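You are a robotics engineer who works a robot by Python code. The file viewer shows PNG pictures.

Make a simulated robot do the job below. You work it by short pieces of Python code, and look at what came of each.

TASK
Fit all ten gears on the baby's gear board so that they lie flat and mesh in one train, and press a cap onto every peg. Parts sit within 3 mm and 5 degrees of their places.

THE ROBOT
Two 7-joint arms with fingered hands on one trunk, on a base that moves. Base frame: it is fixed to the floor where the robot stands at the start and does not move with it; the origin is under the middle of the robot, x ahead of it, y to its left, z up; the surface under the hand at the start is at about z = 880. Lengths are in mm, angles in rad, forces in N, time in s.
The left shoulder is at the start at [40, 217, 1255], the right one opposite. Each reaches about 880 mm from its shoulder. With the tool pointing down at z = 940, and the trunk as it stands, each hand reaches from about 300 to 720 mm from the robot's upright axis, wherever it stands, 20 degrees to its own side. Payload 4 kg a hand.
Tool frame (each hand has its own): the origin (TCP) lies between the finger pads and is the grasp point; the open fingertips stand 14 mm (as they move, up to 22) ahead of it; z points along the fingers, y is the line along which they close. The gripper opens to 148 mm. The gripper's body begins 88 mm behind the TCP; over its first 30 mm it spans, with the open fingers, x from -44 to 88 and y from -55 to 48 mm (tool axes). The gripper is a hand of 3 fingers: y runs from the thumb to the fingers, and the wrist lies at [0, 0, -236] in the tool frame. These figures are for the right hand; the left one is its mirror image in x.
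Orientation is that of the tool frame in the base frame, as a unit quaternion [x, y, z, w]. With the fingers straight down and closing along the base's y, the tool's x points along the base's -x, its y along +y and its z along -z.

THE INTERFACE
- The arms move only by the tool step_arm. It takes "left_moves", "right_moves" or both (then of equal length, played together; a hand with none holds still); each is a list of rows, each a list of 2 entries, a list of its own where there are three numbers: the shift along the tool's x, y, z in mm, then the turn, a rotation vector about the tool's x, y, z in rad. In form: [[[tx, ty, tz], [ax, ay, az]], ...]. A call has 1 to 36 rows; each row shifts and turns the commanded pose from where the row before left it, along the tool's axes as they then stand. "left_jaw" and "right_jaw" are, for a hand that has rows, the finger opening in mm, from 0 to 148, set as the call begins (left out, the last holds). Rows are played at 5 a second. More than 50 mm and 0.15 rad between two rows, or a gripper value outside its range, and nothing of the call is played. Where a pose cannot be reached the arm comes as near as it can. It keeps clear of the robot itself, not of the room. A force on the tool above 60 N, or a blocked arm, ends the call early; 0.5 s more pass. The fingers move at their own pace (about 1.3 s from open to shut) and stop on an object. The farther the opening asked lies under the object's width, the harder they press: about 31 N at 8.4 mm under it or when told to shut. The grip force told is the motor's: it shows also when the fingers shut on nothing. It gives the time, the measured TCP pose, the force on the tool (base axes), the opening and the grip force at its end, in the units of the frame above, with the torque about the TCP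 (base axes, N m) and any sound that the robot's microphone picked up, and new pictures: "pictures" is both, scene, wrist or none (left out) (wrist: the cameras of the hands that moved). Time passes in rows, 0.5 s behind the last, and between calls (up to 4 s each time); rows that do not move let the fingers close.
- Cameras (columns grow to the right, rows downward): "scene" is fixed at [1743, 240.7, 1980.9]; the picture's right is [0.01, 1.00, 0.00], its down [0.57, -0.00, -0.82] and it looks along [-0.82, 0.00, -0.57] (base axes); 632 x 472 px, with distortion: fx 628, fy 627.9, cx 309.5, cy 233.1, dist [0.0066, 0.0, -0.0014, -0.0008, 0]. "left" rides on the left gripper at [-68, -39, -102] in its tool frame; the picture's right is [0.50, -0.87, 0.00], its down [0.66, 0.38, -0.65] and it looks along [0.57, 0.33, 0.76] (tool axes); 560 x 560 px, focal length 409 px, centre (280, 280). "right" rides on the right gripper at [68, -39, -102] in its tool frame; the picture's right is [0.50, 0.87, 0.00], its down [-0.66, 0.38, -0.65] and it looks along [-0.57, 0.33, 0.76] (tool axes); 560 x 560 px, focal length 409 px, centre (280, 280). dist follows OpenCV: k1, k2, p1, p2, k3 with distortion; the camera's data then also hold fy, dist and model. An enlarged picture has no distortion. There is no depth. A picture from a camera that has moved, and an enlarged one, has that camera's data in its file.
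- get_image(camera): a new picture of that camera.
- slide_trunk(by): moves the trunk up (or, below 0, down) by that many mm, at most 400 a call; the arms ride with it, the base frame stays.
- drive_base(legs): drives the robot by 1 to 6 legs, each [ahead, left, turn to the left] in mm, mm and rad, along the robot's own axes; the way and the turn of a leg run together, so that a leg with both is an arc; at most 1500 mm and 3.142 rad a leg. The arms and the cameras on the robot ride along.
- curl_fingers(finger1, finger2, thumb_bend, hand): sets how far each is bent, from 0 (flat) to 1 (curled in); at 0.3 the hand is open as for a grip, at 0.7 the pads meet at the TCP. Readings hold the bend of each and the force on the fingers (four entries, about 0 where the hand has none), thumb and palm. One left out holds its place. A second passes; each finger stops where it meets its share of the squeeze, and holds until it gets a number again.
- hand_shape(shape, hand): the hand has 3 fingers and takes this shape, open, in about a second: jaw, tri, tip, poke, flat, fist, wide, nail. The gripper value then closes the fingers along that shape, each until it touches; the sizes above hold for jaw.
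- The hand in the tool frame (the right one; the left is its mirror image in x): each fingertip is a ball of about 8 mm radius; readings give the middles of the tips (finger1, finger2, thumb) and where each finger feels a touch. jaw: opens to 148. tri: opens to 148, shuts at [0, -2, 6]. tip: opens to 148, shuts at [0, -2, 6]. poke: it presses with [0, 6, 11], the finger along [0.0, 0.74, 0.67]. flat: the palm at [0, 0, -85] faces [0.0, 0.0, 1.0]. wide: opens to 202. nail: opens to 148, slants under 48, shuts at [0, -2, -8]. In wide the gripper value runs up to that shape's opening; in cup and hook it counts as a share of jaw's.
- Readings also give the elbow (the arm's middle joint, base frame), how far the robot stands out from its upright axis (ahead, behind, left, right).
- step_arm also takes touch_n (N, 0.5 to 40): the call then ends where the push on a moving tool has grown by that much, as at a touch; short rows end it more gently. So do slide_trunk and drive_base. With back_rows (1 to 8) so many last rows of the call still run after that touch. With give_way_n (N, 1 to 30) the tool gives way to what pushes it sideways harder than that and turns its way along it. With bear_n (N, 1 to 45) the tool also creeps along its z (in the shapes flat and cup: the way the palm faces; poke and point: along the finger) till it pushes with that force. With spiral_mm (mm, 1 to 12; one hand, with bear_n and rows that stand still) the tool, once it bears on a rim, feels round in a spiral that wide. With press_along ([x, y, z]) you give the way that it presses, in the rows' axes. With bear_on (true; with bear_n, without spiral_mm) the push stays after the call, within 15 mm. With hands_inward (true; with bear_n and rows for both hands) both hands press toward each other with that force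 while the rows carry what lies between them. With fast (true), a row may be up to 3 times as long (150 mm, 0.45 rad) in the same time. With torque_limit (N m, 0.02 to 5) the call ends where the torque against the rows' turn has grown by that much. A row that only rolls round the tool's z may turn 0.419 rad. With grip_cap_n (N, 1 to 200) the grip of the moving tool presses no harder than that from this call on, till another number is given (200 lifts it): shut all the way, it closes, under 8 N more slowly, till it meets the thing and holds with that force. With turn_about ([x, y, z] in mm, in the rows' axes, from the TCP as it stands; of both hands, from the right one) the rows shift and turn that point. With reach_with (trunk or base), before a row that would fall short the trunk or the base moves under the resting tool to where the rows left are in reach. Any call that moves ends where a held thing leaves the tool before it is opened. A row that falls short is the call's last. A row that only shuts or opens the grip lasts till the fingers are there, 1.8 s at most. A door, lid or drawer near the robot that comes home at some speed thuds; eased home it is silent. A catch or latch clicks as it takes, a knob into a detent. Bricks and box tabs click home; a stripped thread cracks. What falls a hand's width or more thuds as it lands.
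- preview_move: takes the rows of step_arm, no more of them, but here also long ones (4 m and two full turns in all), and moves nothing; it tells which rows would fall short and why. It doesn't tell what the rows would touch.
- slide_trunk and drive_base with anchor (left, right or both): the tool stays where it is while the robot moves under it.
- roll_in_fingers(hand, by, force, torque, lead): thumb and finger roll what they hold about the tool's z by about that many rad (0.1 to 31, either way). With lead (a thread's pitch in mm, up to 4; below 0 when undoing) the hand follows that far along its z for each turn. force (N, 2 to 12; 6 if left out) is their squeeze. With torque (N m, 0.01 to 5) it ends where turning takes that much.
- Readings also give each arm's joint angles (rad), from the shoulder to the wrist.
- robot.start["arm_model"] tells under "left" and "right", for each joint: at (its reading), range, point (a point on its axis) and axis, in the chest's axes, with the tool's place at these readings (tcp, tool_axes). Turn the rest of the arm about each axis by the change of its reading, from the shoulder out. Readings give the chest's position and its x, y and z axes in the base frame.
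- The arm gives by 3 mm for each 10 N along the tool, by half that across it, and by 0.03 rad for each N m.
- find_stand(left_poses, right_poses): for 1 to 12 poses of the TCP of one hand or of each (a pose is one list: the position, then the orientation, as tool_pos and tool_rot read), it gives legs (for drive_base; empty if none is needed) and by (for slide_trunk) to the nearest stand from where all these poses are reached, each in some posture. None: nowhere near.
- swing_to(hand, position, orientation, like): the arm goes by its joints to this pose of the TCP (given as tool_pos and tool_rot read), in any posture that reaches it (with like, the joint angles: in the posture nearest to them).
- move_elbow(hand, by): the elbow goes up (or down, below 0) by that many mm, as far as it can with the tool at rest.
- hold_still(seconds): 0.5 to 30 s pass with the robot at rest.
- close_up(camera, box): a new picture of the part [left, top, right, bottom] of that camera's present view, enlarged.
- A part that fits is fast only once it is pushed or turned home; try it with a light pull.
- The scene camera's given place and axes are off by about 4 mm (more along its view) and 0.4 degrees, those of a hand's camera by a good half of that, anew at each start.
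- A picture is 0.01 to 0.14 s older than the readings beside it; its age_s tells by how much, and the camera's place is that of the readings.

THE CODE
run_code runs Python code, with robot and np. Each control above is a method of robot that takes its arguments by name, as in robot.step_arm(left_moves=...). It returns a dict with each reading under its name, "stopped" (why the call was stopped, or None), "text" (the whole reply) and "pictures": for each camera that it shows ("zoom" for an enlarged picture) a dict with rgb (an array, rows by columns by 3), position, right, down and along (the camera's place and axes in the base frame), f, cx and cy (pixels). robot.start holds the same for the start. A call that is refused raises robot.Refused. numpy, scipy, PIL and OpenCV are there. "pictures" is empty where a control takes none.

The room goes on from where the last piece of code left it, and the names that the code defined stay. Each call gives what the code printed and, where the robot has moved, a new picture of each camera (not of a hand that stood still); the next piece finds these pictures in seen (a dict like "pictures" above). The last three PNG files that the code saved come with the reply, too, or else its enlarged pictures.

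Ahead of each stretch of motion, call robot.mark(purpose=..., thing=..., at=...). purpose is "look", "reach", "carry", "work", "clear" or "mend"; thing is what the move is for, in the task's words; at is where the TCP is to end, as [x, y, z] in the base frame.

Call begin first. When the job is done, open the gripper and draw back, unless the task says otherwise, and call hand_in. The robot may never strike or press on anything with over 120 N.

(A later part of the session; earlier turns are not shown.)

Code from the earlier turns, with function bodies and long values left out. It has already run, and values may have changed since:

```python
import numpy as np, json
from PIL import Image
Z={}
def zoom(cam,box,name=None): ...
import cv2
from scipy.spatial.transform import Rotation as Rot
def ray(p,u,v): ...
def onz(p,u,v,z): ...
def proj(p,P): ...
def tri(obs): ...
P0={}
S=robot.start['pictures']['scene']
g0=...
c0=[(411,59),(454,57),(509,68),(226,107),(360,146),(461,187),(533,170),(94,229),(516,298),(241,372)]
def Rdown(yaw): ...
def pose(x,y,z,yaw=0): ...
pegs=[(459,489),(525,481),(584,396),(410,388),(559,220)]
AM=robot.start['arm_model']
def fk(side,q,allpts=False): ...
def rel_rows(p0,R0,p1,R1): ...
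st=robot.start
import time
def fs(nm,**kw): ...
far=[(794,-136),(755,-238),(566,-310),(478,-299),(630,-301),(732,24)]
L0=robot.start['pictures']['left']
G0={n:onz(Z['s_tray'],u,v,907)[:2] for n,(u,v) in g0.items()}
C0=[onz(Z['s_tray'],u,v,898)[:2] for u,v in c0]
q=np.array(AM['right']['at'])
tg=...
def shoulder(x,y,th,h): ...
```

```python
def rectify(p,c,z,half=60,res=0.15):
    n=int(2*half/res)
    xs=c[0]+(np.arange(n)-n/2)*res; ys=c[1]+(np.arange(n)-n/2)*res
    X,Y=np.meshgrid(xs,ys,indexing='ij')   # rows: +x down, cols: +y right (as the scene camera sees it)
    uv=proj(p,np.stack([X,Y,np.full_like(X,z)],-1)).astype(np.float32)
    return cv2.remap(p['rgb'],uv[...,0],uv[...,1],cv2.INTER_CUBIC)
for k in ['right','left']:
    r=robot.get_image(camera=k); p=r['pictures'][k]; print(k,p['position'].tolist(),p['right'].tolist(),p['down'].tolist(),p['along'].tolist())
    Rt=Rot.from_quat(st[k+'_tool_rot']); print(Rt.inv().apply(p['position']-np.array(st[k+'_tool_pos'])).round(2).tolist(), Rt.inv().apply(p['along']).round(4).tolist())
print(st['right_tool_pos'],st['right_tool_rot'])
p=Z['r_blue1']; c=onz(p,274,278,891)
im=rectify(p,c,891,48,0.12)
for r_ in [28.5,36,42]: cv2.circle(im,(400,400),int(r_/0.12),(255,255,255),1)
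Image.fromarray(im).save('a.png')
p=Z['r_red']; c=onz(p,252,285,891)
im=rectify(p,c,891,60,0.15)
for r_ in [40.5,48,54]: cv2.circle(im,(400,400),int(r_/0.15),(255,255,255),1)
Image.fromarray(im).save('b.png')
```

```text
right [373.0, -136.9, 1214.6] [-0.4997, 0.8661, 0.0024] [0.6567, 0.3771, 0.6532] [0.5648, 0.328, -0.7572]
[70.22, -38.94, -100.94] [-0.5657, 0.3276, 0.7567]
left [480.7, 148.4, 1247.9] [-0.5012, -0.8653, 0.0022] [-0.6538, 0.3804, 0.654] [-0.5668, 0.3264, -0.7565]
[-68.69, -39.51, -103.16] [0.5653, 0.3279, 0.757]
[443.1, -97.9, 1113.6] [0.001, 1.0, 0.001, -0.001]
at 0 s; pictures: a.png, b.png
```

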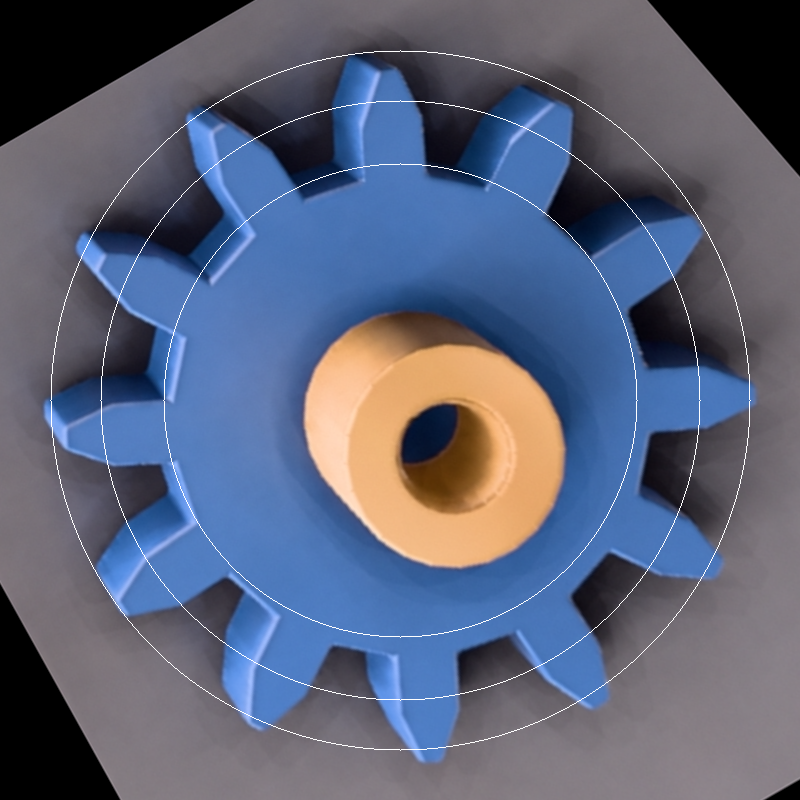

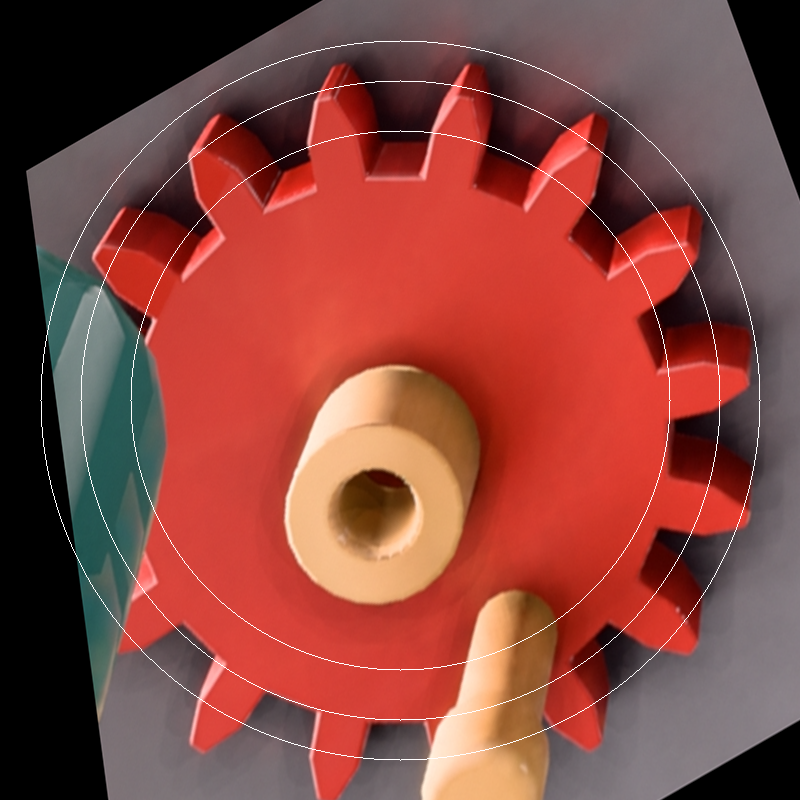

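```python
src=r'''
import numpy as np, cv2
from scipy.spatial.transform import Rotation as Rot
from scipy.spatial import ConvexHull
from scipy.ndimage import map_coordinates, gaussian_filter1d
from scipy.optimize import least_squares
DIM=dict(T=10.,H=24.,Rh=12.3,w=3.6,pegH=36.,pegR=5.,capR=11.,capH=16.,capRt=8.5,capHs=12.)
NT=dict(green=8,yellow=10,blue=12,red=16)
def outline(N):
    rp=3.*N; w=DIM['w']; rr=np.sqrt((rp-7.5)**2-w*w)
    t=np.array([[rr,-w],[rp-.3,-w],[rp+6,-1.0],[rp+6,1.0],[rp-.3,w],[rr,w]])
    out=[]
    for k in range(N):
        a=2*np.pi*k/N; c,s=np.cos(a),np.sin(a); out.append(t@np.array([[c,s],[-s,c]]))
    return np.concatenate(out)
def camof(p):
    M=np.stack([p['right'],p['down'],p['along']],1); U,_,Vt=np.linalg.svd(M)
    return U@Vt,np.array(p['position'],float)
def pj(p,cam,X):
    q=(X-cam[1])@cam[0]
    return np.stack([p['cx']+p['f']*q[...,0]/q[...,2],p['cy']+p['f']*q[...,1]/q[...,2]],-1)-PIXOFF
PIXOFF=0.5
def ring(r,z,n=48,c=(0,0)):
    a=np.arange(n)*2*np.pi/n; return np.stack([c[0]+r*np.cos(a),c[1]+r*np.sin(a),np.full(n,z)],1)
def hull_pts(p,cam,R,t,V,step=2.0):
    uv=pj(p,cam,V@R.T+t); h=ConvexHull(uv).vertices; X=[];Nn=[];acc=0
    for i,j in zip(h,np.roll(h,-1)):
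        e=uv[j]-uv[i];L=np.linalg.norm(e)
        while acc<L:
            X.append(V[i]+(V[j]-V[i])*acc/L);Nn.append([e[1]/L,-e[0]/L]);acc+=step
        acc-=L
    return np.array(X),np.array(Nn),uv[h]
def peg_V(): 
    R,H=DIM['pegR'],DIM['pegH']; return np.concatenate([ring(R,0),ring(R,H-2),ring(R-1.5,H)])
def cap_V():
    return np.concatenate([ring(DIM['capR'],0),ring(DIM['capR'],DIM['capHs']),ring(DIM['capRt'],DIM['capH'])])
def hub_V(): return np.concatenate([ring(DIM['Rh'],DIM['T']),ring(DIM['Rh'],DIM['H'])])
def gear_pts(p,cam,R,t,N,toponly=False):
    O=outline(N);T=DIM['T'];n=len(O)
    top=np.c_[O,np.full(n,T)];bot=np.c_[O,np.zeros(n)]
    ut=pj(p,cam,top@R.T+t);ub=pj(p,cam,bot@R.T+t)
    lo=np.minimum(ut.min(0),ub.min(0))-20; sc=600/(np.maximum(ut.max(0),ub.max(0))+20-lo).max()
    m=np.zeros((620,620),np.uint8); I=lambda u:np.round((u-lo)*sc*16).astype(np.int32)
    cv2.fillPoly(m,[I(ut)],1,shift=4);cv2.fillPoly(m,[I(ub)],1,shift=4)
    for i in range(n):
        j=(i+1)%n; cv2.fillPoly(m,[I(np.array([ut[i],ut[j],ub[j],ub[i]]))],1,shift=4)
    hv=pj(p,cam,hub_V()@R.T+t); cv2.fillPoly(m,[I(hv[ConvexHull(hv).vertices])],1,shift=4)
    co=R.T@(cam[1]-t); X=[];Nn=[];K=[]
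    ppm=p['f']/np.linalg.norm(co)
    for i in range(n):
        j=(i+1)%n;e=O[j]-O[i];L=np.linalg.norm(e);no=np.array([e[1],-e[0]])/L
        facing=no@(co[:2]-O[i])>0
        if facing and toponly: continue
        z=0 if facing else T
        k=max(1,int(L/1.3))
        for s in (np.arange(k)+.5)/k:
            if L>4 and (s*L<.9 or (1-s)*L<.9): continue
            x=np.r_[O[i]+e*s,z]
            u=pj(p,cam,np.array([x,x+np.r_[e/L*.1,0],x+np.r_[no*.1,0]])@R.T+t)
            d=u[1]-u[0];nn=np.array([d[1],-d[0]]);nn/=np.linalg.norm(nn)
            if nn@(u[2]-u[0])<0: nn=-nn
            ok=True
            for o in (.5,1.,1.6):
                q=np.round((u[0]+nn*o*ppm-lo)*sc).astype(int)
                if 0<=q[0]<620 and 0<=q[1]<620 and m[q[1],q[0]]: ok=False
            if ok: X.append(x);Nn.append(nn);K.append(0 if facing else 1)
    return np.array(X),np.array(Nn),np.array(K)
def labof(p):
    if '_lab' not in p:
        p['_lab']=cv2.cvtColor(p['rgb'].astype(np.float32)/255,cv2.COLOR_RGB2Lab)
        hsv=cv2.cvtColor(p['rgb'],cv2.COLOR_RGB2HSV)
        teal=((hsv[...,0]>78)&(hsv[...,0]<98)&(hsv[...,1]>50)).astype(np.uint8)
        teal=cv2.morphologyEx(teal,cv2.MORPH_OPEN,np.ones((5,5),np.uint8))
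        p['_teal']=cv2.dilate(teal,np.ones((7,7),np.uint8))
    return p['_lab']
def score(p,kind):
    key='_s'+kind
    if key not in p:
        lab=labof(p);L,a,b=lab[...,0],lab[...,1],lab[...,2]
        p[key]={'blue':-b,'green':-a,'red':a-0.3*np.maximum(b-a,0),'yellow':b-0.7*a,'peg':-b,'cap':a+0.3*b,
          'hub_blue':b,'hub_green':a+.2*L,'hub_red':-a+.3*L,'hub_yellow':-b+a}[kind].astype(np.float32)
    return p[key]
def find_edges(p,kind,uv,Nn,rng,mins=1.0):
    S=score(p,kind); s=np.arange(-rng-1.5,rng+1.51,.25)
    pts=uv[:,None,:]+Nn[:,None,:]*s[None,:,None]
    h,w=S.shape
    ins=(pts[...,0].min(1)>1)&(pts[...,0].max(1)<w-2)&(pts[...,1].min(1)>1)&(pts[...,1].max(1)<h-2)
    pr=map_coordinates(S,[pts[...,1],pts[...,0]],order=1,mode='nearest')
    tl=map_coordinates(p['_teal'],[pts[...,1],pts[...,0]],order=0,mode='nearest').max(1)
    g=-gaussian_filter1d(pr,3.5,axis=1,order=1,mode='nearest')*4
    gi=g[:,6:-6];k=gi.argmax(1);kk=np.clip(k,1,gi.shape[1]-2);r=np.arange(len(k))
    a,b,c=gi[r,kk-1],gi[r,kk],gi[r,kk+1]; off=np.clip(.5*(a-c)/np.minimum(a-2*b+c,-1e-6),-1,1)
    d=s[6:-6][kk]+off*.25
    ok=ins&(tl==0)&(k>0)&(k<gi.shape[1]-1)&(b>mins)
    if ok.sum()>5: ok&=b>0.3*np.median(b[ok])
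    return uv+Nn*d[:,None],ok
def measure(p,cam,kind,R,t,rng_mm,toponly=False):
    """edge points of one part: model points, normals, found pixels"""
    ppm=p['f']/np.linalg.norm(cam[1]-t); rng=max(1.5,rng_mm*ppm); step=max(1.5,ppm*1.0)
    if ((t-cam[1])@cam[0])[2]<30: return None
    if kind in NT:
        X,Nn,K=gear_pts(p,cam,R,t,NT[kind],toponly)
    else:
        V=peg_V() if kind=='peg' else cap_V() if kind=='cap' else hub_V()
        X,Nn,_=hull_pts(p,cam,R,t,V,step);K=np.ones(len(X))
    if len(X)<4: return None
    uv=pj(p,cam,X@R.T+t); e,ok=find_edges(p,kind,uv,Nn,rng)
    if ok.sum()<6: return None
    return dict(X=X[ok],N=Nn[ok],e=e[ok],K=K[ok],ppm=ppm,n=len(X))
def resid(p,cam,R,t,m):
    return ((pj(p,cam,m['X']@R.T+t)-m['e'])*m['N']).sum(1)/m['ppm']
def Rz(a): return Rot.from_euler('z',a).as_matrix()
def coarse(p,cam,kind,t,rad=8,yaws=None,R0=None):
    """grid search of x,y (and tooth angle) on the colour contrast across the outline"""
    S=cv2.GaussianBlur(score(p,kind),(0,0),max(.7,.4*p['f']/np.linalg.norm(cam[1]-t)));best=(-1e9,);ppm=p['f']/np.linalg.norm(cam[1]-t)
    if yaws is None: yaws=np.arange(12)/12*2*np.pi/NT[kind] if kind in NT else [0]
    g=np.arange(-rad,rad+.1,1.); D=np.array([[a,b,0] for a in g for b in g])
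    for y in yaws:
        R=Rz(y) if R0 is None else R0@Rz(y)
        if kind in NT: X,Nn,K=gear_pts(p,cam,R,t,NT[kind])
        else: X,Nn,_=hull_pts(p,cam,R,t,peg_V() if kind=='peg' else cap_V(),max(1.5,ppm))
        uv=pj(p,cam,(X@R.T+t)[None]+D[:,None,:]); o=Nn*max(1.2,1.1*ppm)
        f=lambda u:map_coordinates(S,[u[...,1],u[...,0]],order=1,mode='nearest')
        v=np.clip(f(uv-o)-f(uv+o),-25,25).mean(1);i=v.argmax()
        if v[i]>best[0]: best=(v[i],t+D[i],y)
    return best
def fit1(p,cam,kind,t,yaw=0,freez=False,rngs=(2,1.2,.8),toponly=False):
    t=np.array(t,float)
    for rng in rngs:
        m=measure(p,cam,kind,Rz(yaw),t,rng,toponly)
        if m is None: return None
        f=lambda x:np.r_[resid(p,cam,Rz(yaw+x[3]/30),t+x[:3]*[1,1,freez],m)+x[4],x[2]*.01,x[3]*.01,x[4]*1.0]
        s=least_squares(f,np.zeros(5),loss='soft_l1',f_scale=.2)
        t=t+s.x[:3]*[1,1,freez];yaw+=s.x[3]/30*(kind in NT)
    return dict(t=t,yaw=yaw,rms=float(np.sqrt(np.mean(s.fun[:-3]**2))),n=len(m['X']),of=m['n'],bias=s.x[4],m=m)
def draw(p,cam,items,scale=1):
    im=cv2.resize(p['rgb'],None,fx=scale,fy=scale,interpolation=cv2.INTER_CUBIC) if scale!=1 else p['rgb'].copy()
    I=lambda u:np.round(((u+.5)*scale-.5)*16).astype(np.int32)
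    for kind,R,t in items:
        if ((t-cam[1])@cam[0])[2]<30: continue
        if kind in NT:
            O=outline(NT[kind]); Ls=[np.c_[O,np.full(len(O),DIM['T'])],ring(DIM['Rh'],DIM['H']),ring(5.5,DIM['H'])]
            for L in Ls: cv2.polylines(im,[I(pj(p,cam,L@R.T+t))],True,(255,255,255) if kind!='yellow' else (0,0,0),1,cv2.LINE_AA,4)
        else:
            _,_,h=hull_pts(p,cam,R,t,peg_V() if kind=='peg' else cap_V())
            cv2.polylines(im,[I(h)],True,(0,0,0),1,cv2.LINE_AA,4)
    return im
'''
open('vis.py','w').write(src); exec(src)
np.set_printoptions(precision=2,suppress=True,linewidth=170)
ims=[]
for k,kind,c in [('r_blue1','blue',(476,-23)),('r_red','red',(578,-200)),('s_t1','blue',G0['blue_a']),('s_t3','red',G0['red'])]:
    p=Z[k];cam=camof(p)
    b=coarse(p,cam,kind,np.r_[c,882.]); f=fit1(p,cam,kind,b[1],b[2],True,toponly=True)
    print(k,b,{a:f[a] for a in f if a!='m'})
    ims.append(draw(p,cam,[(kind,Rz(f['yaw']),f['t'])]))
Image.fromarray(np.hstack(ims[:2])).save('a.png');Image.fromarray(np.hstack(ims[2:])).save('b.png')
```

```text
r_blue1 (np.float32(21.045391), array([475., -26., 882.]), np.float64(0.04363323129985824)) {'t': array([476.37, -24.71, 878.39]), 'yaw': np.float64(0.06322870175541156), 'rms': 0.17953409500282, 'n': 92, 'of': 95, 'bias': np.float64(0.35868070576678185)}
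r_red (np.float32(18.737764), array([ 579., -204.,  882.]), np.float64(0.19634954084936207)) {'t': array([ 579.32, -203.91,  882.49]), 'yaw': np.float64(0.19922071454012744), 'rms': 0.20129928972894023, 'n': 85, 'of': 117, 'bias': np.float64(-0.23264131958591505)}
s_t1 (np.float32(18.201231), array([475.1 , -18.95, 882.  ]), np.float64(0.04363323129985824)) {'t': array([434.2 , -27.57, 847.36]), 'yaw': np.float64(0.06127880157122038), 'rms': 0.1363935779188579, 'n': 61, 'of': 65, 'bias': np.float64(0.22415753141062725)}
s_t3 (np.float32(21.145134), array([ 575.07, -195.43,  882.  ]), np.float64(0.19634954084936207)) {'t': array([ 553.12, -203.32,  861.02]), 'yaw': np.float64(0.19467253412353427), 'rms': 0.17141632525950565, 'n': 87, 'of': 88, 'bias': np.float64(0.09540372097634194)}
at 0 s; pictures: a.png, b.png
```

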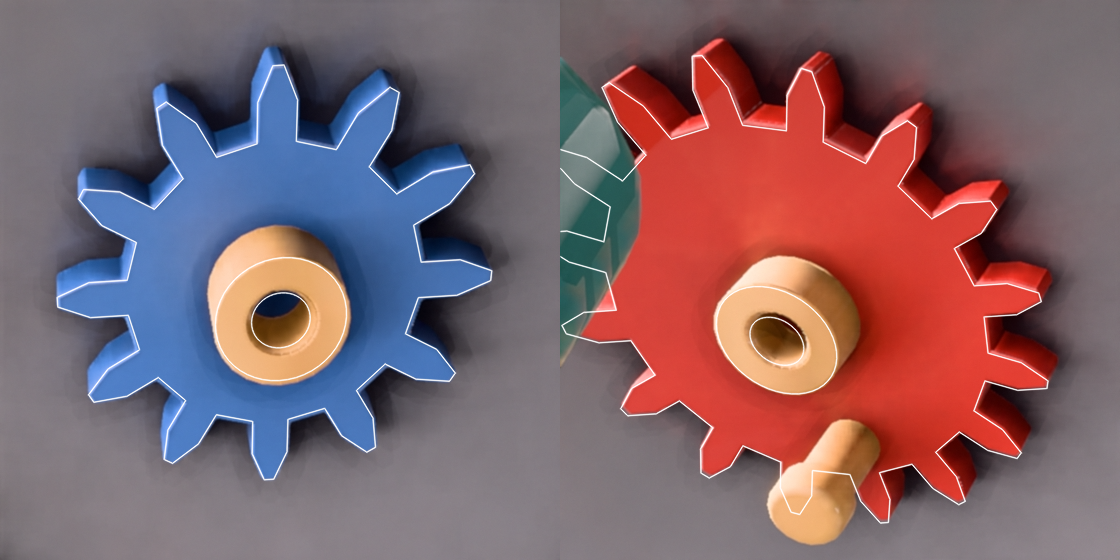

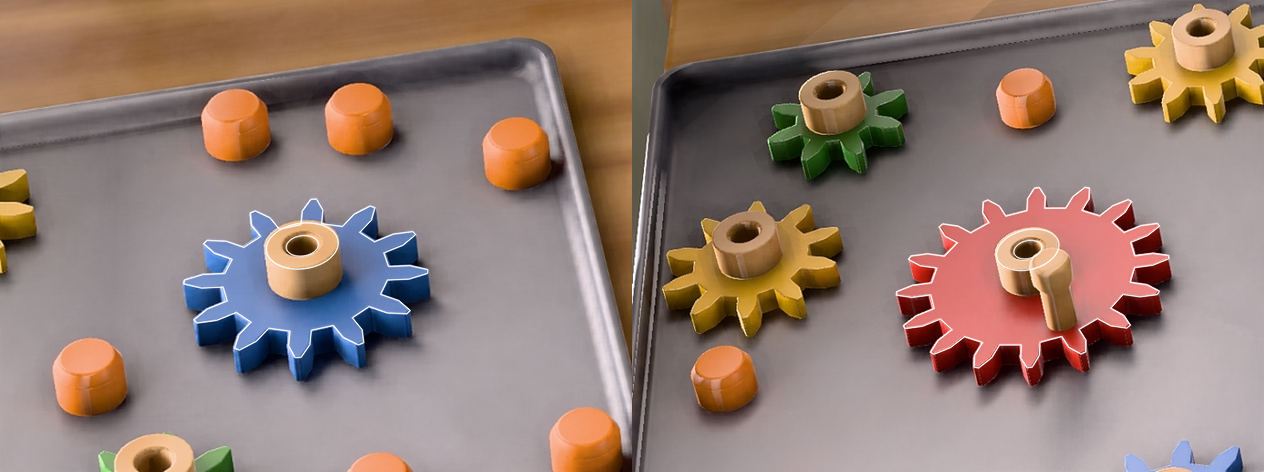

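```python
src2=r'''
DIM.update(T=10.,H=24.,Rh=13.,w=3.6,add=5.8,ded=7.5,sh=-.3,tw=1.0,pegH=36.,pegR=5.,pegC=2.,pegRt=3.5,capR=11.,capH=16.,capRt=8.5,capHs=12.)
def outline(N):
    rp=3.*N; w=DIM['w']; rr=np.sqrt((rp-DIM['ded'])**2-w*w)
    t=np.array([[rr,-w],[rp+DIM['sh'],-w],[rp+DIM['add'],-DIM['tw']],[rp+DIM['add'],DIM['tw']],[rp+DIM['sh'],w],[rr,w]])
    a=2*np.pi*np.arange(N)/N;c,s=np.cos(a)[:,None],np.sin(a)[:,None]
    return np.stack([t[:,0]*c-t[:,1]*s,t[:,0]*s+t[:,1]*c],-1).reshape(-1,2)
def peg_V():
    R,H=DIM['pegR'],DIM['pegH']; return np.concatenate([ring(R,0),ring(R,H-DIM['pegC']),ring(DIM['pegRt'],H)])
def Vof(kind):
    if kind in NT:
        O=outline(NT[kind]);n=len(O);return np.concatenate([np.c_[O,np.zeros(n)],np.c_[O,np.full(n,DIM['T'])]])
    return peg_V() if kind=='peg' else cap_V() if kind=='cap' else hub_V()
def index_pts(kind,X,p,cam,R,t):
    V=Vof(kind)
    if kind in NT:
        n=len(V)//2;I=np.arange(2*n);J=(I+1)%n+(I//n)*n
    else:
        I=ConvexHull(pj(p,cam,V@R.T+t)).vertices;J=np.roll(I,-1)
    E=V[J]-V[I];s=np.clip(((X[:,None]-V[I])*E).sum(-1)/(E*E).sum(-1),0,1)
    k=np.linalg.norm(V[I]+E*s[...,None]-X[:,None],axis=-1).argmin(1)
    return I[k],J[k],s[np.arange(len(k)),k][:,None]
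CAL={'scene':np.zeros(6),'right':np.zeros(6),'left':np.zeros(6)}
STN={}
def camx(p,cal=None,stn=None):
    if '_c' not in p: p['_c']=camof(p)
    R,t=p['_c']; c=CAL[p['cam']] if cal is None else cal
    s=STN.get(p.get('stn'),np.zeros(6)) if stn is None else stn
    t=t+R@c[:3]; R=R@Rot.from_rotvec(c[3:]/1000).as_matrix()
    if p['cam']!='scene': t=t+s[:3]; R=Rot.from_rotvec(s[3:]/1000).as_matrix()@R
    return R,t
SURF={'tray':882.,'board':895.}
OBJ={}
def opose(o): return Rz(o['yaw']),np.array([o['x'],o['y'],SURF[o['on']]+o.get('dz',0)])
def observe(p,name,rng,kind=None):
    o=OBJ[name];R,t=opose(o);cam=camx(p);kind=kind or o['kind']
    m=measure(p,cam,kind,R,t,rng)
    if m is None or len(m['X'])<0.35*m['n']: return None
    m['I'],m['J'],m['s']=index_pts(kind,m['X'],p,cam,R,t);m.update(p=p,name=name,kind=kind);return m
def BA(ms,dims=(),sst=(.5,1.0),verbose=True,cals=True,surf=True):
    keys=[];x0=[];pr=[];sg=[]
    def add(k,v,p_,s_): keys.append(k);x0.append(v);pr.append(p_);sg.append(s_)
    if cals:
      for c in sorted({m['p']['cam'] for m in ms}):
        sig=[4,4,8,7,7,7] if c=='scene' else [2.2,2.2,3,4,4,4]
        for i in range(6): add(('cal',c,i),CAL[c][i],0,sig[i])
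    for s in sorted({m['p']['stn'] for m in ms if m['p']['cam']!='scene'}):
        STN.setdefault(s,np.zeros(6))
        for i in range(6): add(('stn',s,i),STN[s][i],0,sst[i//3])
    for n in sorted({m['name'] for m in ms}):
        o=OBJ[n]
        if o.get('fix'): continue
        add(('o',n,'x'),o['x'],o['x'],50);add(('o',n,'y'),o['y'],o['y'],50)
        if o['kind'] in NT: add(('o',n,'yaw'),o['yaw']*30,o['yaw']*30,50)
    if surf:
      for s in SURF: add(('s',s),SURF[s],SURF[s],20)
    for d in dims: add(('d',d),DIM[d],DIM[d],1.5)
    x0,pr,sg=map(np.array,(x0,pr,sg))
    def setx(x):
        for k,v in zip(keys,x):
            if k[0]=='cal': CAL[k[1]][k[2]]=v
            elif k[0]=='stn': STN[k[1]][k[2]]=v
            elif k[0]=='o': OBJ[k[1]][k[2]]=v/30 if k[2]=='yaw' else v
            elif k[0]=='s': SURF[k[1]]=v
            else: DIM[k[1]]=v
    def rs(sel):
        Vs={};cs={};out={}
        for i in sel:
            m=ms[i];k=m['kind'];p=m['p']
            if k not in Vs: Vs[k]=Vof(k)
            if id(p) not in cs: cs[id(p)]=camx(p)
            V=Vs[k];m['X']=V[m['I']]*(1-m['s'])+V[m['J']]*m['s']
            out[i]=resid(p,cs[id(p)],*opose(OBJ[m['name']]),m)
        return out
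    dep=[[i for i,m in enumerate(ms) if k[0] in 'sd' or (k[0]=='cal' and m['p']['cam']==k[1]) or (k[0]=='stn' and m['p'].get('stn')==k[1] and m['p']['cam']!='scene') or (k[0]=='o' and m['name']==k[1])] for k in keys]
    off=np.r_[0,np.cumsum([len(m['e']) for m in ms])];x=x0.copy()
    W0=np.concatenate([np.full(len(m['e']),1/(np.hypot(.15,.35/m['ppm'])*max(1,np.sqrt(len(m['e'])/10)))) for m in ms])
    SC=np.concatenate([np.full(len(m['e']),np.hypot(.2,.4/m['ppm'])) for m in ms])
    for it in range(4):
        setx(x);r0=rs(range(len(ms)));r=np.concatenate([r0[i] for i in range(len(ms))]);J=np.zeros((len(r),len(x)))
        for j in range(len(x)):
            xx=x.copy();xx[j]+=.01;setx(xx)
            for i,v in rs(dep[j]).items(): J[off[i]:off[i+1],j]=(v-r0[i])/.01
        dx=np.zeros(len(x))
        for k in range(8):
            w=W0**2/(1+((r+J@dx)/SC)**2) if (it or k) else W0**2
            H=(J.T*w)@J+np.diag(1/sg**2);dx=-np.linalg.solve(H,(J.T*w)@r+(x-pr)/sg**2)
        x=x+dx
        if np.abs(dx).max()<.02: break
    setx(x);r0=rs(range(len(ms)));sd=np.sqrt(np.diag(np.linalg.inv(H)))
    for i,m in enumerate(ms): m['med']=float(np.median(np.abs(r0[i])))
    if verbose:
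        print('median res',np.median(np.abs(np.concatenate(list(r0.values())))).round(3),'worst',sorted([(round(m['med'],2),m['name'],m['p']['cam'],m['p'].get('stn')) for m in ms],key=lambda a:-a[0])[:4])
    return dict(zip(keys,sd))
'''
open('vis2.py','w').write(src2); exec(src2)
def zoomat(cam,P,half,stn=None,base=None):
    """enlarged picture around a 3D point, half = half width in mm"""
    b=base; c=camx(b); uv=pj(b,c,np.array(P,float)); h,w=b['rgb'].shape[:2]
    r=half*b['f']/((np.array(P)-c[1])@c[0])[2]; r=max(r,w/12); ry=r*h/w
    u=np.clip(uv[0],r,w-r);v=np.clip(uv[1],ry,h-ry)
    p=robot.close_up(camera=cam,box=[int(round(a)) for a in (max(0,u-r),max(0,v-ry),min(w,u+r),min(h,v+ry))])['pictures']['zoom']
    p['cam']=cam;p['stn']=b.get('stn');return p
S['cam']='scene';S['stn']=None
R0=robot.start['pictures']['right'];R0['cam']='right';R0['stn']='r0';L0['cam']='left';L0['stn']='l0'
SZ=[]
for box in [(70,268,175,347),(150,262,255,341),(60,335,165,414),(140,322,245,401),(160,305,265,384),(285,258,390,337),(320,258,425,337)]:
    p=zoom('scene',box);p['cam']='scene';p['stn']=None;SZ.append(p)
RZ=[]
for box in [(0,0,280,280),(220,0,500,280),(0,140,280,420),(180,140,460,420),(400,250,560,410)]:
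    p=zoom('right',box);p['cam']='right';p['stn']='r0';RZ.append(p)
p=Z['l_b1'];p['cam']='left';p['stn']='l0';LZ=[p]
def inview(p,t,mar=10):
    c=camx(p);q=(t-c[1])@c[0]
    if q[2]<30: return False
    u=pj(p,c,t);h,w=p['rgb'].shape[:2];return mar<u[0]<w-mar and mar<u[1]<h-mar
for n,xy in G0.items(): OBJ[n]=dict(kind=n.split('_')[0],x=xy[0],y=xy[1],yaw=0.,on='tray')
for i,xy in enumerate(C0): OBJ[f'c{i}']=dict(kind='cap',x=xy[0],y=xy[1],yaw=0.,on='tray')
for n,xy in P0.items(): OBJ[n]=dict(kind='peg',x=xy[0],y=xy[1],yaw=0.,on='board')
def seek(p,n,rad=5,yaws=None):
    """find a part in one picture near its present estimate and return its edge points"""
    o=OBJ[n];R,t=opose(o);cam=camx(p)
    if not inview(p,t+[0,0,8]): return None
    b=coarse(p,cam,o['kind'],t,rad,yaws)
    if b[0]<4: return None
    f=fit1(p,cam,o['kind'],b[1],b[2])
    if f is None or f['n']<.4*f['of']: return None
    m=f['m'];R=Rz(f['yaw'])
    m=measure(p,cam,o['kind'],R,f['t'],1.0)
    if m is None: return None
    m['I'],m['J'],m['s']=index_pts(o['kind'],m['X'],p,cam,R,f['t']);m.update(p=p,name=n,kind=o['kind'],t=f['t'],yaw=f['yaw'],rms=f['rms'],sc=b[0]);return m
MS=[]
for n in OBJ:
    got=False
    for p in SZ:
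        m=seek(p,n,6,[OBJ[n]['yaw']] if got else None)
        if m:
            if not got: OBJ[n].update(x=m['t'][0],y=m['t'][1],yaw=m['yaw']);got=True
            MS.append(m);print(n,m['t'],round(m['yaw'],3),round(m['rms'],2),len(m['e']),m['n'])
```

```text
green_a [ 478.52 -299.49  882.  ] 0.583 0.26 61 64
yellow_a [ 438.48 -152.11  882.  ] 0.296 0.2 92 95
yellow_a [ 438.44 -151.97  882.  ] 0.295 0.22 82 92
blue_a [474.63 -19.42 882.  ] 0.059 0.23 119 125
yellow_b [ 565.72 -310.2   882.  ] 0.211 0.19 91 94
red [ 575.83 -195.15  882.  ] 0.193 0.2 162 173
green_b [580.03 -52.85 882.  ] 0.053 0.19 70 72
green_b [580.19 -52.89 882.  ] 0.053 0.14 58 72
green_b [580.1  -52.85 882.  ] 0.053 0.19 71 72
yellow_c [647.65  19.26 882.  ] 0.321 0.21 100 101
yellow_c [647.57  19.28 882.  ] 0.322 0.2 100 101
blue_b [ 707.95 -113.22  882.  ] 0.103 0.25 95 136
blue_b [ 707.95 -113.21  882.  ] 0.103 0.22 123 136
blue_c [ 755.27 -238.38  882.  ] 0.447 0.18 120 130
green_c [733.09  24.22 882.  ] 0.244 0.16 72 75
green_c [733.03  24.24 882.  ] 0.244 0.16 71 75
c0 [389.7  -55.03 882.  ] 0.0 0.17 80 80
c1 [386.36 -12.31 882.  ] 0.0 0.13 80 80
c2 [405.91  44.83 882.  ] 0.0 0.12 79 79
c3 [ 463.9  -223.82  882.  ] 0.0 0.24 82 83
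c4 [520.94 -84.85 882.  ] 0.0 0.17 81 81
c4 [520.98 -84.9  882.  ] 0.0 0.16 67 81
c5 [576.43  16.82 882.  ] 0.0 0.12 81 81
c5 [576.39  16.73 882.  ] 0.0 0.08 53 81
c5 [576.53  16.79 882.  ] 0.0 0.11 81 81
c6 [555.36  80.92 882.  ] 0.0 0.13 80 80
c6 [555.45  80.91 882.  ] 0.0 0.13 80 80
c7 [ 630.09 -303.1   882.  ] 0.0 0.17 86 87
c7 [ 630.2 -303.1  882. ] 0.0 0.18 71 87
c8 [714.28  78.96 882.  ] 0.0 0.1 81 81
c8 [714.25  78.99 882.  ] 0.0 0.11 81 81
c9 [ 794.94 -136.67  882.  ] 0.0 0.12 68 86
A [558.74 219.69 895.  ] 0.0 0.07 80 80
B [495.63 275.58 895.  ] 0.0 0.07 80 80
C [485.56 341.08 895.  ] 0.0 0.07 80 80
C [485.7  340.98 895.  ] 0.0 0.07 80 80
D [431.73 337.82 895.  ] 0.0 0.07 81 81
D [431.82 337.75 895.  ] 0.0 0.07 81 81
E [409.89 387.53 895.  ] 0.0 0.08 81 81
E [410.01 387.39 895.  ] 0.0 0.07 81 81
F [441.86 431.11 895.  ] 0.0 0.07 81 81
F [442.   430.94 895.  ] 0.0 0.06 81 81
G [458.75 488.65 895.  ] 0.0 0.06 82 82
H [524.47 481.1  895.  ] 0.0 0.08 81 81
I [532.51 427.68 895.  ] 0.0 0.07 81 81
I [532.68 427.49 895.  ] 0.0 0.07 81 81
J [583.77 396.15 895.  ] 0.0 0.07 80 80
J [583.96 396.   895.  ] 0.0 0.08 80 80
at 0 s; pictures: 064_zoom.png, 065_zoom.png, 066_zoom.png
```

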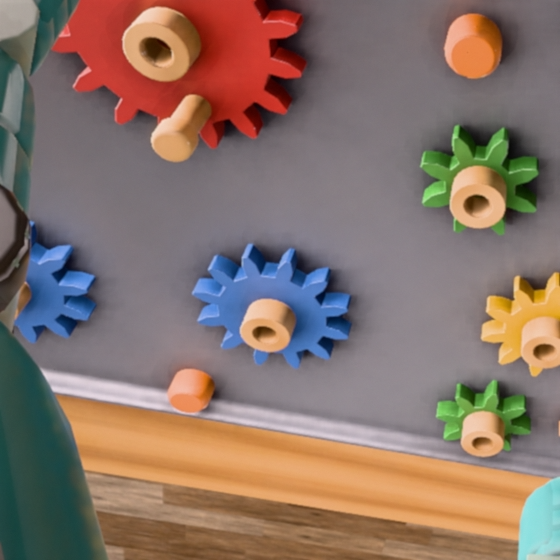

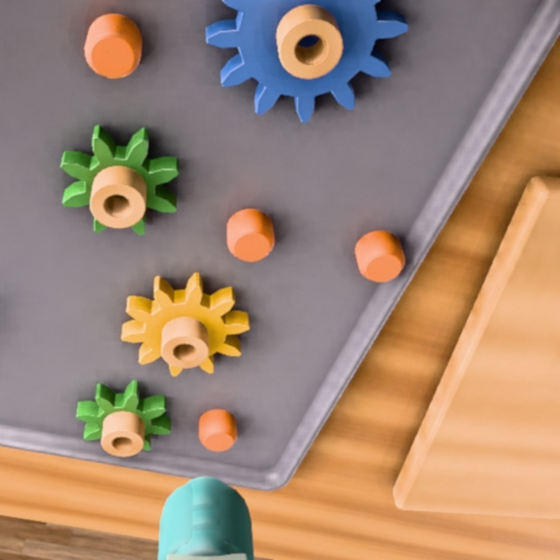

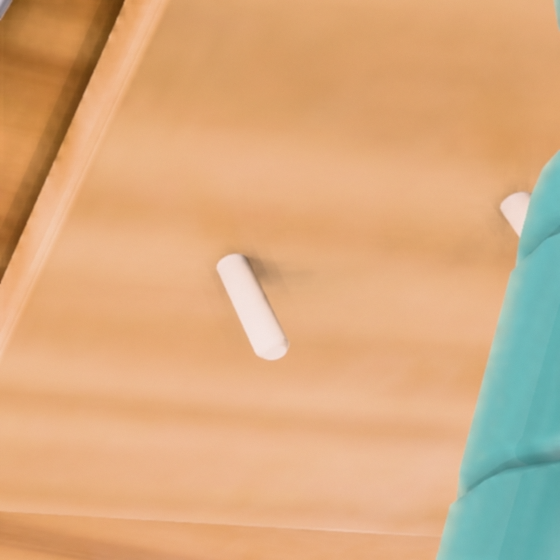

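```python
for p in RZ+LZ:
    for n in OBJ:
        m=seek(p,n,13,[OBJ[n]['yaw']])
        if m:
            o=OBJ[n];d=m['t'][:2]-[o['x'],o['y']]
            print(p['cam'],n,d,round(m['yaw']-o['yaw'],3),round(m['rms'],2),len(m['e']),m['n'],round(float(m['sc']),1))
            if m['rms']<.5 and m['sc']>8: MS.append(m)
sd=BA(MS)
def reobs(ms,rng=1.0):
    out=[]
    for m in ms:
        k=observe(m['p'],m['name'],rng,m['kind'])
        if k: out.append(k)
    return out
MS=reobs(MS)
for m in list(MS):
    if m['kind'] in NT and m['kind']!='red':
        k=observe(m['p'],m['name'],1.5,'hub_'+m['kind'])
        if k: MS.append(k)
alld=['T','H','Rh','w','add','ded','sh','tw','pegH','pegR','pegC','pegRt','capR','capH','capRt','capHs']
for i in range(2):
    sd=BA(MS,alld);MS=reobs(MS)
print(CAL,STN,SURF,{k:round(v,2) for k,v in DIM.items()})
for n,o in OBJ.items(): print(n,round(o['x'],1),round(o['y'],1),round(o['yaw'],3),round(sd[('o',n,'x')],1))
print(sd[('s','tray')],sd[('s','board')])
ch='ABCDEFGHIJ';print([round(np.hypot(OBJ[a]['x']-OBJ[b]['x'],OBJ[a]['y']-OBJ[b]['y']),2) for a,b in zip(ch,ch[1:])])
```

```text
right yellow_a [ 0.23 -8.74] 0.006 0.28 85 160 14.6
right red [ 3.04 -8.8 ] 0.006 0.3 158 224 17.2
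right green_b [ 2.73 -6.34] 0.008 0.27 84 86 21.9
right c4 [ 0.75 -7.65] 0.0 0.1 53 83 18.4
right blue_a [ 0.68 -6.57] 0.004 0.22 170 176 21.9
right green_b [ 2.85 -6.35] 0.009 0.27 64 86 19.4
right c4 [ 0.77 -7.58] 0.0 0.08 52 83 18.2
right c5 [ 1.7  -5.44] 0.0 0.09 59 79 19.5
right red [ 3.16 -8.89] 0.007 0.28 100 225 11.1
right green_b [ 2.71 -6.34] 0.008 0.27 83 86 21.8
right blue_b [ 5.24 -6.13] 0.005 0.27 120 131 19.2
right blue_c [ 6.54 -8.4 ] 0.003 0.26 52 119 8.8
right green_c [ 5.21 -3.51] 0.008 0.3 58 62 21.9
right c4 [ 0.76 -7.62] 0.0 0.11 54 83 18.3
right c9 [ 5.55 -6.1 ] 0.0 0.14 55 91 16.9
right blue_a [ 0.64 -6.56] 0.004 0.22 101 176 13.7
right green_b [ 2.72 -6.33] 0.008 0.27 84 86 22.0
right yellow_c [ 3.55 -4.34] 0.008 0.28 101 102 23.9
right green_c [ 5.24 -3.56] 0.007 0.32 60 62 22.1
right c4 [ 0.76 -7.61] 0.0 0.11 55 83 18.5
right c5 [ 1.69 -5.4 ] 0.0 0.1 65 79 19.9
right c6 [ 1.18 -4.52] 0.0 0.09 74 82 21.2
right c8 [ 3.72 -3.18] 0.0 0.16 70 81 22.9
right A [6.38 1.63] 0.0 0.19 97 97 19.5
left B [ 9.22 -7.7 ] 0.0 0.11 43 79 12.6
left C [ 9.4  -6.56] 0.0 0.1 88 88 20.6
left D [ 8.21 -6.71] 0.0 0.08 78 78 23.1
left E [ 8.1  -5.79] 0.0 0.09 83 83 21.8
left F [ 8.98 -5.07] 0.0 0.07 74 95 15.8
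median res 0.147 worst [(0.55, 'c6', 'right', 'r0'), (0.47, 'c4', 'scene', None), (0.47, 'c5', 'right', 'r0'), (0.45, 'c5', 'right', 'r0')]
median res 0.094 worst [(0.22, 'yellow_a', 'right', 'r0'), (0.2, 'c6', 'right', 'r0'), (0.19, 'yellow_a', 'scene', None), (0.18, 'red', 'scene', None)]
median res 0.097 worst [(0.26, 'yellow_a', 'right', 'r0'), (0.21, 'red', 'scene', None), (0.21, 'c9', 'right', 'r0'), (0.2, 'c5', 'right', 'r0')]
{'scene': array([ 0.27, -0.04, -4.7 ,  1.48, -5.34,  2.63]), 'right': array([-1.37,  0.48,  1.06, -0.44, -3.24,  3.63]), 'left': array([ 0.16,  1.28,  2.28, -2.65,  1.35, -1.79])} {'l0': array([-0.08,  0.04, -0.  ,  0.09,  0.14,  0.14]), 'r0': array([ 0.07, -0.04, -0.01,  0.01, -0.03, -0.3 ])} {'tray': np.float64(886.3982726064636), 'board': np.float64(902.2814652680773)} {'T': np.float64(10.7), 'H': np.float64(24.73), 'Rh': np.float64(12.51), 'w': np.float64(3.74), 'pegH': np.float64(35.7), 'pegR': np.float64(5.04), 'capR': np.float64(11.52), 'capH': np.float64(15.77), 'capRt': np.float64(8.93), 'capHs': np.float64(11.66), 'add': np.float64(4.78), 'ded': np.float64(7.48), 'sh': np.float64(-1.3), 'tw': np.float64(1.24), 'pegC': np.float64(1.93), 'pegRt': np.float64(3.57)}
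green_a 479.0 -309.8 0.579 1.8
yellow_a 439.4 -161.8 0.298 1.7
blue_a 476.0 -28.9 0.058 1.7
yellow_b 566.5 -320.4 0.211 1.8
red 577.1 -204.6 0.194 1.7
green_b 581.6 -62.1 0.056 1.7
yellow_c 649.5 10.5 0.323 1.7
blue_b 709.8 -122.1 0.104 1.8
blue_c 757.1 -247.6 0.447 1.9
green_c 735.2 15.7 0.246 1.8
c0 390.2 -65.0 0.0 1.7
c1 387.0 -22.1 0.0 1.7
c2 406.8 35.3 0.0 1.7
c3 464.1 -234.3 0.0 1.8
c4 521.7 -94.5 0.0 1.7
c5 577.8 7.7 0.0 1.7
c6 556.9 71.9 0.0 1.7
c7 630.9 -313.2 0.0 1.8
c8 716.1 70.4 0.0 1.8
c9 796.5 -145.4 0.0 1.9
A 564.0 211.0 0.0 1.7
B 501.0 266.6 0.0 1.7
C 491.1 331.8 0.0 1.8
D 437.4 328.5 0.0 1.8
E 415.8 377.9 0.0 1.8
F 447.8 421.4 0.0 1.9
G 464.8 478.8 0.0 1.9
H 530.4 471.5 0.0 1.9
I 538.3 418.2 0.0 1.9
J 589.4 387.0 0.0 1.9
2.0495611481674922 2.030957944792071
[np.float64(84.03), np.float64(65.96), np.float64(53.86), np.float64(53.96), np.float64(53.99), np.float64(59.88), np.float64(65.99), np.float64(53.84), np.float64(59.9)]
at 0 s; pictures: none, as the robot has not moved
```

```python
src3=r'''
from scipy.spatial.transform import Slerp
LOG=[];LAST={}
def keep(r,tag=''):
    LAST.clear();LAST.update({k:v for k,v in r.items() if k!='pictures'});LOG.append((tag,dict(LAST)));return r
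def cur(): return np.array(LAST['right_tool_pos'],float),Rot.from_quat(LAST['right_tool_rot'])
def yawof(R): 
    M=(R*Rot.from_quat([0,1,0,0]).inv()).as_matrix();return np.arctan2(M[1,0],M[0,0])
def show(r=None):
    r=LAST if r is None else r;R=Rot.from_quat(r['right_tool_rot'])
    print('t',r['time_s'],'stop',r['stopped'],'pos',r['right_tool_pos'],'yaw',round(yawof(R),3),'tilt',(R.apply([0,0,1])[:2]*1000).round(1),'F',r['right_contact_force'],'Tq',r['right_torque'],'open',r['right_opening'],'grip',r['right_grasp_force'])
    print('   tips',r['right_fingertips'],'ff',r['right_finger forces'],'q',r['right_joint angles'],'elb',r['right_elbow'],'chest',r['chest position'])
    extra=[l for l in r['text'].split('\n') if not l.startswith(('left_','right_','time_s','trunk','robot x','stands','chest'))]
    if extra: print('   ',extra)
def smooth(pts,rad=35):
    """polyline with rounded corners"""
    pts=[np.array(p,float) for p in pts];out=[pts[0]]
    for a,b,c in zip(pts,pts[1:],pts[2:]):
        r1=min(rad,np.linalg.norm(a-b)*.5);r2=min(rad,np.linalg.norm(c-b)*.5)
        s=b+(a-b)/np.linalg.norm(a-b)*r1;e=b+(c-b)/np.linalg.norm(c-b)*r2
        for t in np.linspace(0,1,12): out.append((1-t)**2*s+2*t*(1-t)*b+t*t*e)
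    out.append(pts[-1]);return np.array(out)
def mkrows(p0,R0,pts,R1,vmax=42,acc=14,turn=(0,1),rad=35,nmin=1):
    P=smooth([p0]+list(pts),rad);s=np.r_[0,np.cumsum(np.linalg.norm(np.diff(P,axis=0),axis=1))];L=s[-1]
    ang=(R0.inv()*R1).as_rotvec()
    for n in range(nmin,37):
        k=np.arange(n)+.5;v=np.minimum(vmax,acc*np.minimum(k+.3,n-k+.1))
        if v.sum()<L and n<36: continue
        d=np.r_[0,np.cumsum(v)]/v.sum()
        u=np.clip((d-turn[0])/(turn[1]-turn[0]),0,1)
        if (np.diff(u)*np.linalg.norm(ang)).max()<=.14: break
    Q=np.stack([np.interp(d*L,s,P[:,i]) for i in range(3)],1);Rs=[R0*Rot.from_rotvec(ang*x) for x in u]
    return [rel_rows(Q[i],Rs[i],Q[i+1],Rs[i+1]) for i in range(n)]
def go(pts,R1,jaw=None,tag='',check=True,vmax=42,acc=14,turn=(0,1),rad=35,nmin=1,start=None,tail=0,**kw):
    p0,R0=cur() if start is None else start
    if not isinstance(R1,Rot): R1=Rdown(R1)
    rows=mkrows(p0,R0,pts,R1,vmax,acc,turn,rad,nmin)+[[[0,0,0],[0,0,0]]]*tail
    if check:
        t=robot.preview_move(right_moves=rows)['text']
        if not t.startswith('every row'): print('NOT MOVED:',t);return None
    if jaw is not None: kw['right_jaw']=jaw
    r=keep(robot.step_arm(right_moves=rows,**kw),tag);show();return r
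NST=[0]
def snap(cam='right'):
    p=robot.get_image(camera=cam)['pictures'][cam];NST[0]+=1;p['cam']=cam;p['stn']=f'{cam[0]}{NST[0]}' if cam!='scene' else None
    p['rd']=dict(LAST);return p
def mount(p):
    r=p['rd'];Rt=Rot.from_quat(r['right_tool_rot']);R,t=camof(p)
    return Rt.inv().apply(t-np.array(r['right_tool_pos'])),Rt.inv().apply(R.T)
'''
open('mot.py','w').write(src3); exec(src3)
keep(robot.start,'start')
o=OBJ['blue_a'];tgt=[o['x'],o['y'],955.]
robot.mark(purpose='reach',thing='blue gear',at=[o['x'],o['y'],912.])
r=go([[o['x'],o['y'],1010],tgt],0.,jaw=52,tag='hover blue_a',rad=50)
p1=snap();print(mount(p1))
```

```text
t 2.8 stop None pos [472.8, -29.0, 956.9] yaw -0.002 tilt [-4.  0.] F [0.1, 0.0, 0.4] Tq [-0.02, 0.0, 0.0] open 51.7 grip 0.0
   tips [[29.7, 17.3, 5.8], [-30.6, 16.8, 6.6], [0.0, -35.2, 5.7]] ff [0.0, 0.0, 0.1, 0.1, 0.0, 0.1] q [1.438, 0.311, -1.58, 1.712, -2.299, 1.866, 2.384] elb [392.6, -301.0, 1210.1] chest [6.8, 1.1, 1255.4]
    ["right joints allow a turn about the tool's z of: [1.047, -5.585]"]
(array([  68.32,  -40.14, -100.83]), array([[ 0.5 ,  0.87,  0.  ],
       [-0.65,  0.38, -0.65],
       [-0.57,  0.33,  0.76]]))
at 3 s; pictures: scene, right
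```

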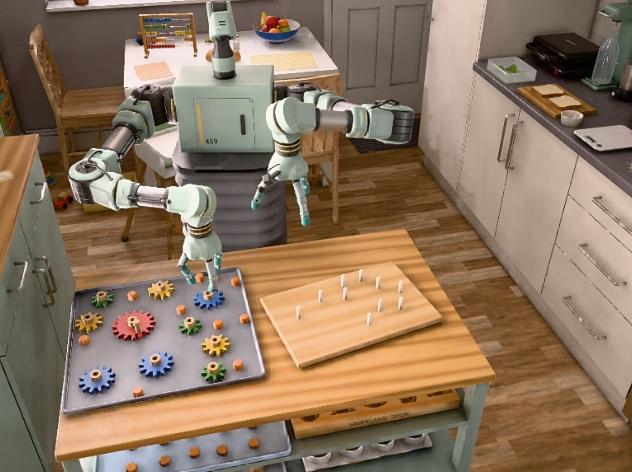

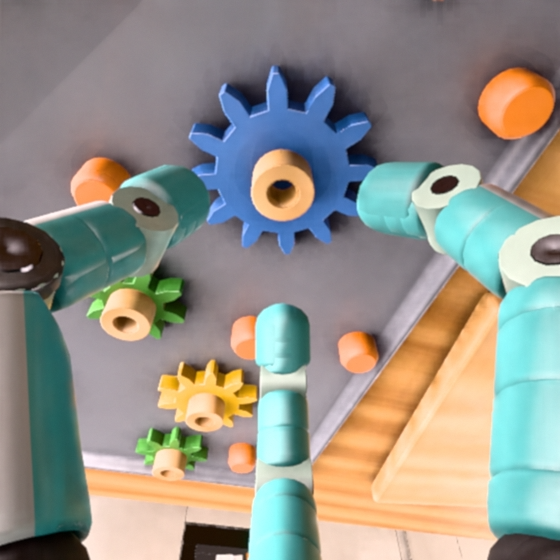

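```python
def addpic(p,names,rad=4,pr=True,minfrac=.4):
    out=[]
    for n in names:
        o=OBJ[n]
        m=seek(p,n,rad,[o['yaw']])
        if m and m['rms']<.5 and m['sc']>8 and len(m['e'])>=minfrac*m['n']:
            if pr: print(n,(m['t'][:2]-[o['x'],o['y']]).round(2),round(m['yaw']-o['yaw'],3),round(m['rms'],2),len(m['e']),m['n'])
            out.append(m)
    return out
new=addpic(p1,[n for n in OBJ],minfrac=.6)
MS+=new
sd=BA(MS,alld);MS=reobs(MS);sd=BA(MS,alld)
print(CAL,STN,SURF,{k:round(float(v),2) for k,v in DIM.items()});print(OBJ['blue_a'])
# fingertips in the picture
def tcp_from_cam(p):
    R,t=camof(p);Rm=np.array([[0.5,0.866,0],[-0.6553,0.3783,-0.6538],[-0.5662,0.3269,0.7567]]).T
    U,_,Vt=np.linalg.svd(Rm);Rm=U@Vt;Rt=R@Rm.T
    return t-Rt@np.array([68,-39.3,-102]),Rot.from_matrix(Rt)
for p in [R0,p1]:
    t,R=tcp_from_cam(p);print(t,(R*Rdown(0).inv()).as_rotvec()*1000)
sp=snap('scene')
zs=zoomat('scene',[474,-29,945],80,base=sp)
t,R=tcp_from_cam(p1)
im=draw(zs,camx(zs),[('blue',*opose(OBJ['blue_a']))],2);im2=draw(p1,camx(p1),[(o['kind'],*opose(o)) for o in OBJ.values()],2)
for a in np.radians([30,150,270]):
    X=t+R.apply([33.9*np.cos(a),33.9*np.sin(a),6])
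    for i,p in [(im,zs),(im2,p1)]:
        c=camx(p);u=(pj(p,c,X)+.5)*2-.5;cv2.circle(i,tuple(int(x*16) for x in u),int(16*2*8*p['f']/((X-c[1])@c[0])[2]),(255,0,0),1,cv2.LINE_AA,4)
Image.fromarray(im).save('a.png');Image.fromarray(im2).save('b.png')
```

```text
blue_a [-0.05 -0.06] -0.001 0.15 127 148
yellow_c [ 1.02 -0.28] 0.004 0.21 57 57
green_c [ 1.99 -0.69] 0.001 0.22 49 49
c2 [-0.33  0.28] 0.0 0.24 112 112
c6 [0.46 0.14] 0.0 0.18 85 85
c8 [ 1.56 -0.12] 0.0 0.21 52 65
median res 0.1 worst [(0.23, 'red', 'scene', None), (0.23, 'yellow_a', 'right', 'r0'), (0.22, 'c9', 'right', 'r0'), (0.2, 'c5', 'right', 'r0')]
median res 0.101 worst [(0.24, 'c9', 'right', 'r0'), (0.23, 'red', 'scene', None), (0.23, 'yellow_a', 'right', 'r0'), (0.2, 'yellow_a', 'scene', None)]
{'scene': array([-0.37, -0.48, -0.36,  1.46, -5.32,  2.43]), 'right': array([-1.15,  0.99,  1.65, -0.28, -2.37,  3.01]), 'left': array([ 0.44,  1.2 ,  2.19, -2.72,  1.45, -1.9 ])} {'l0': array([-0.09,  0.02, -0.01,  0.09,  0.14,  0.15]), 'r0': array([-0.11, -0.08,  0.23, -0.15, -0.15, -1.15]), 'r1': array([ 0.2 ,  0.06, -0.23,  0.16,  0.15,  0.91])} {'tray': np.float64(887.4674200274251), 'board': np.float64(903.3151467175765)} {'T': 10.66, 'H': 24.66, 'Rh': 12.47, 'w': 3.75, 'pegH': 35.58, 'pegR': 5.02, 'capR': 11.49, 'capH': 15.69, 'capRt': 8.95, 'capHs': 11.6, 'add': 4.67, 'ded': 7.55, 'sh': -1.42, 'tw': 1.22, 'pegC': 1.91, 'pegRt': 3.58}
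{'kind': 'blue', 'x': np.float64(476.0549146360901), 'y': np.float64(-28.670817219172786), 'yaw': np.float64(0.05820549222613465), 'on': 'tray'}
[ 440.81  -97.45 1112.53] [ 1.65  1.93 -0.27]
[472.66 -29.91 955.82] [-0.52  2.32 -2.37]
at 3 s; pictures: a.png, b.png
```

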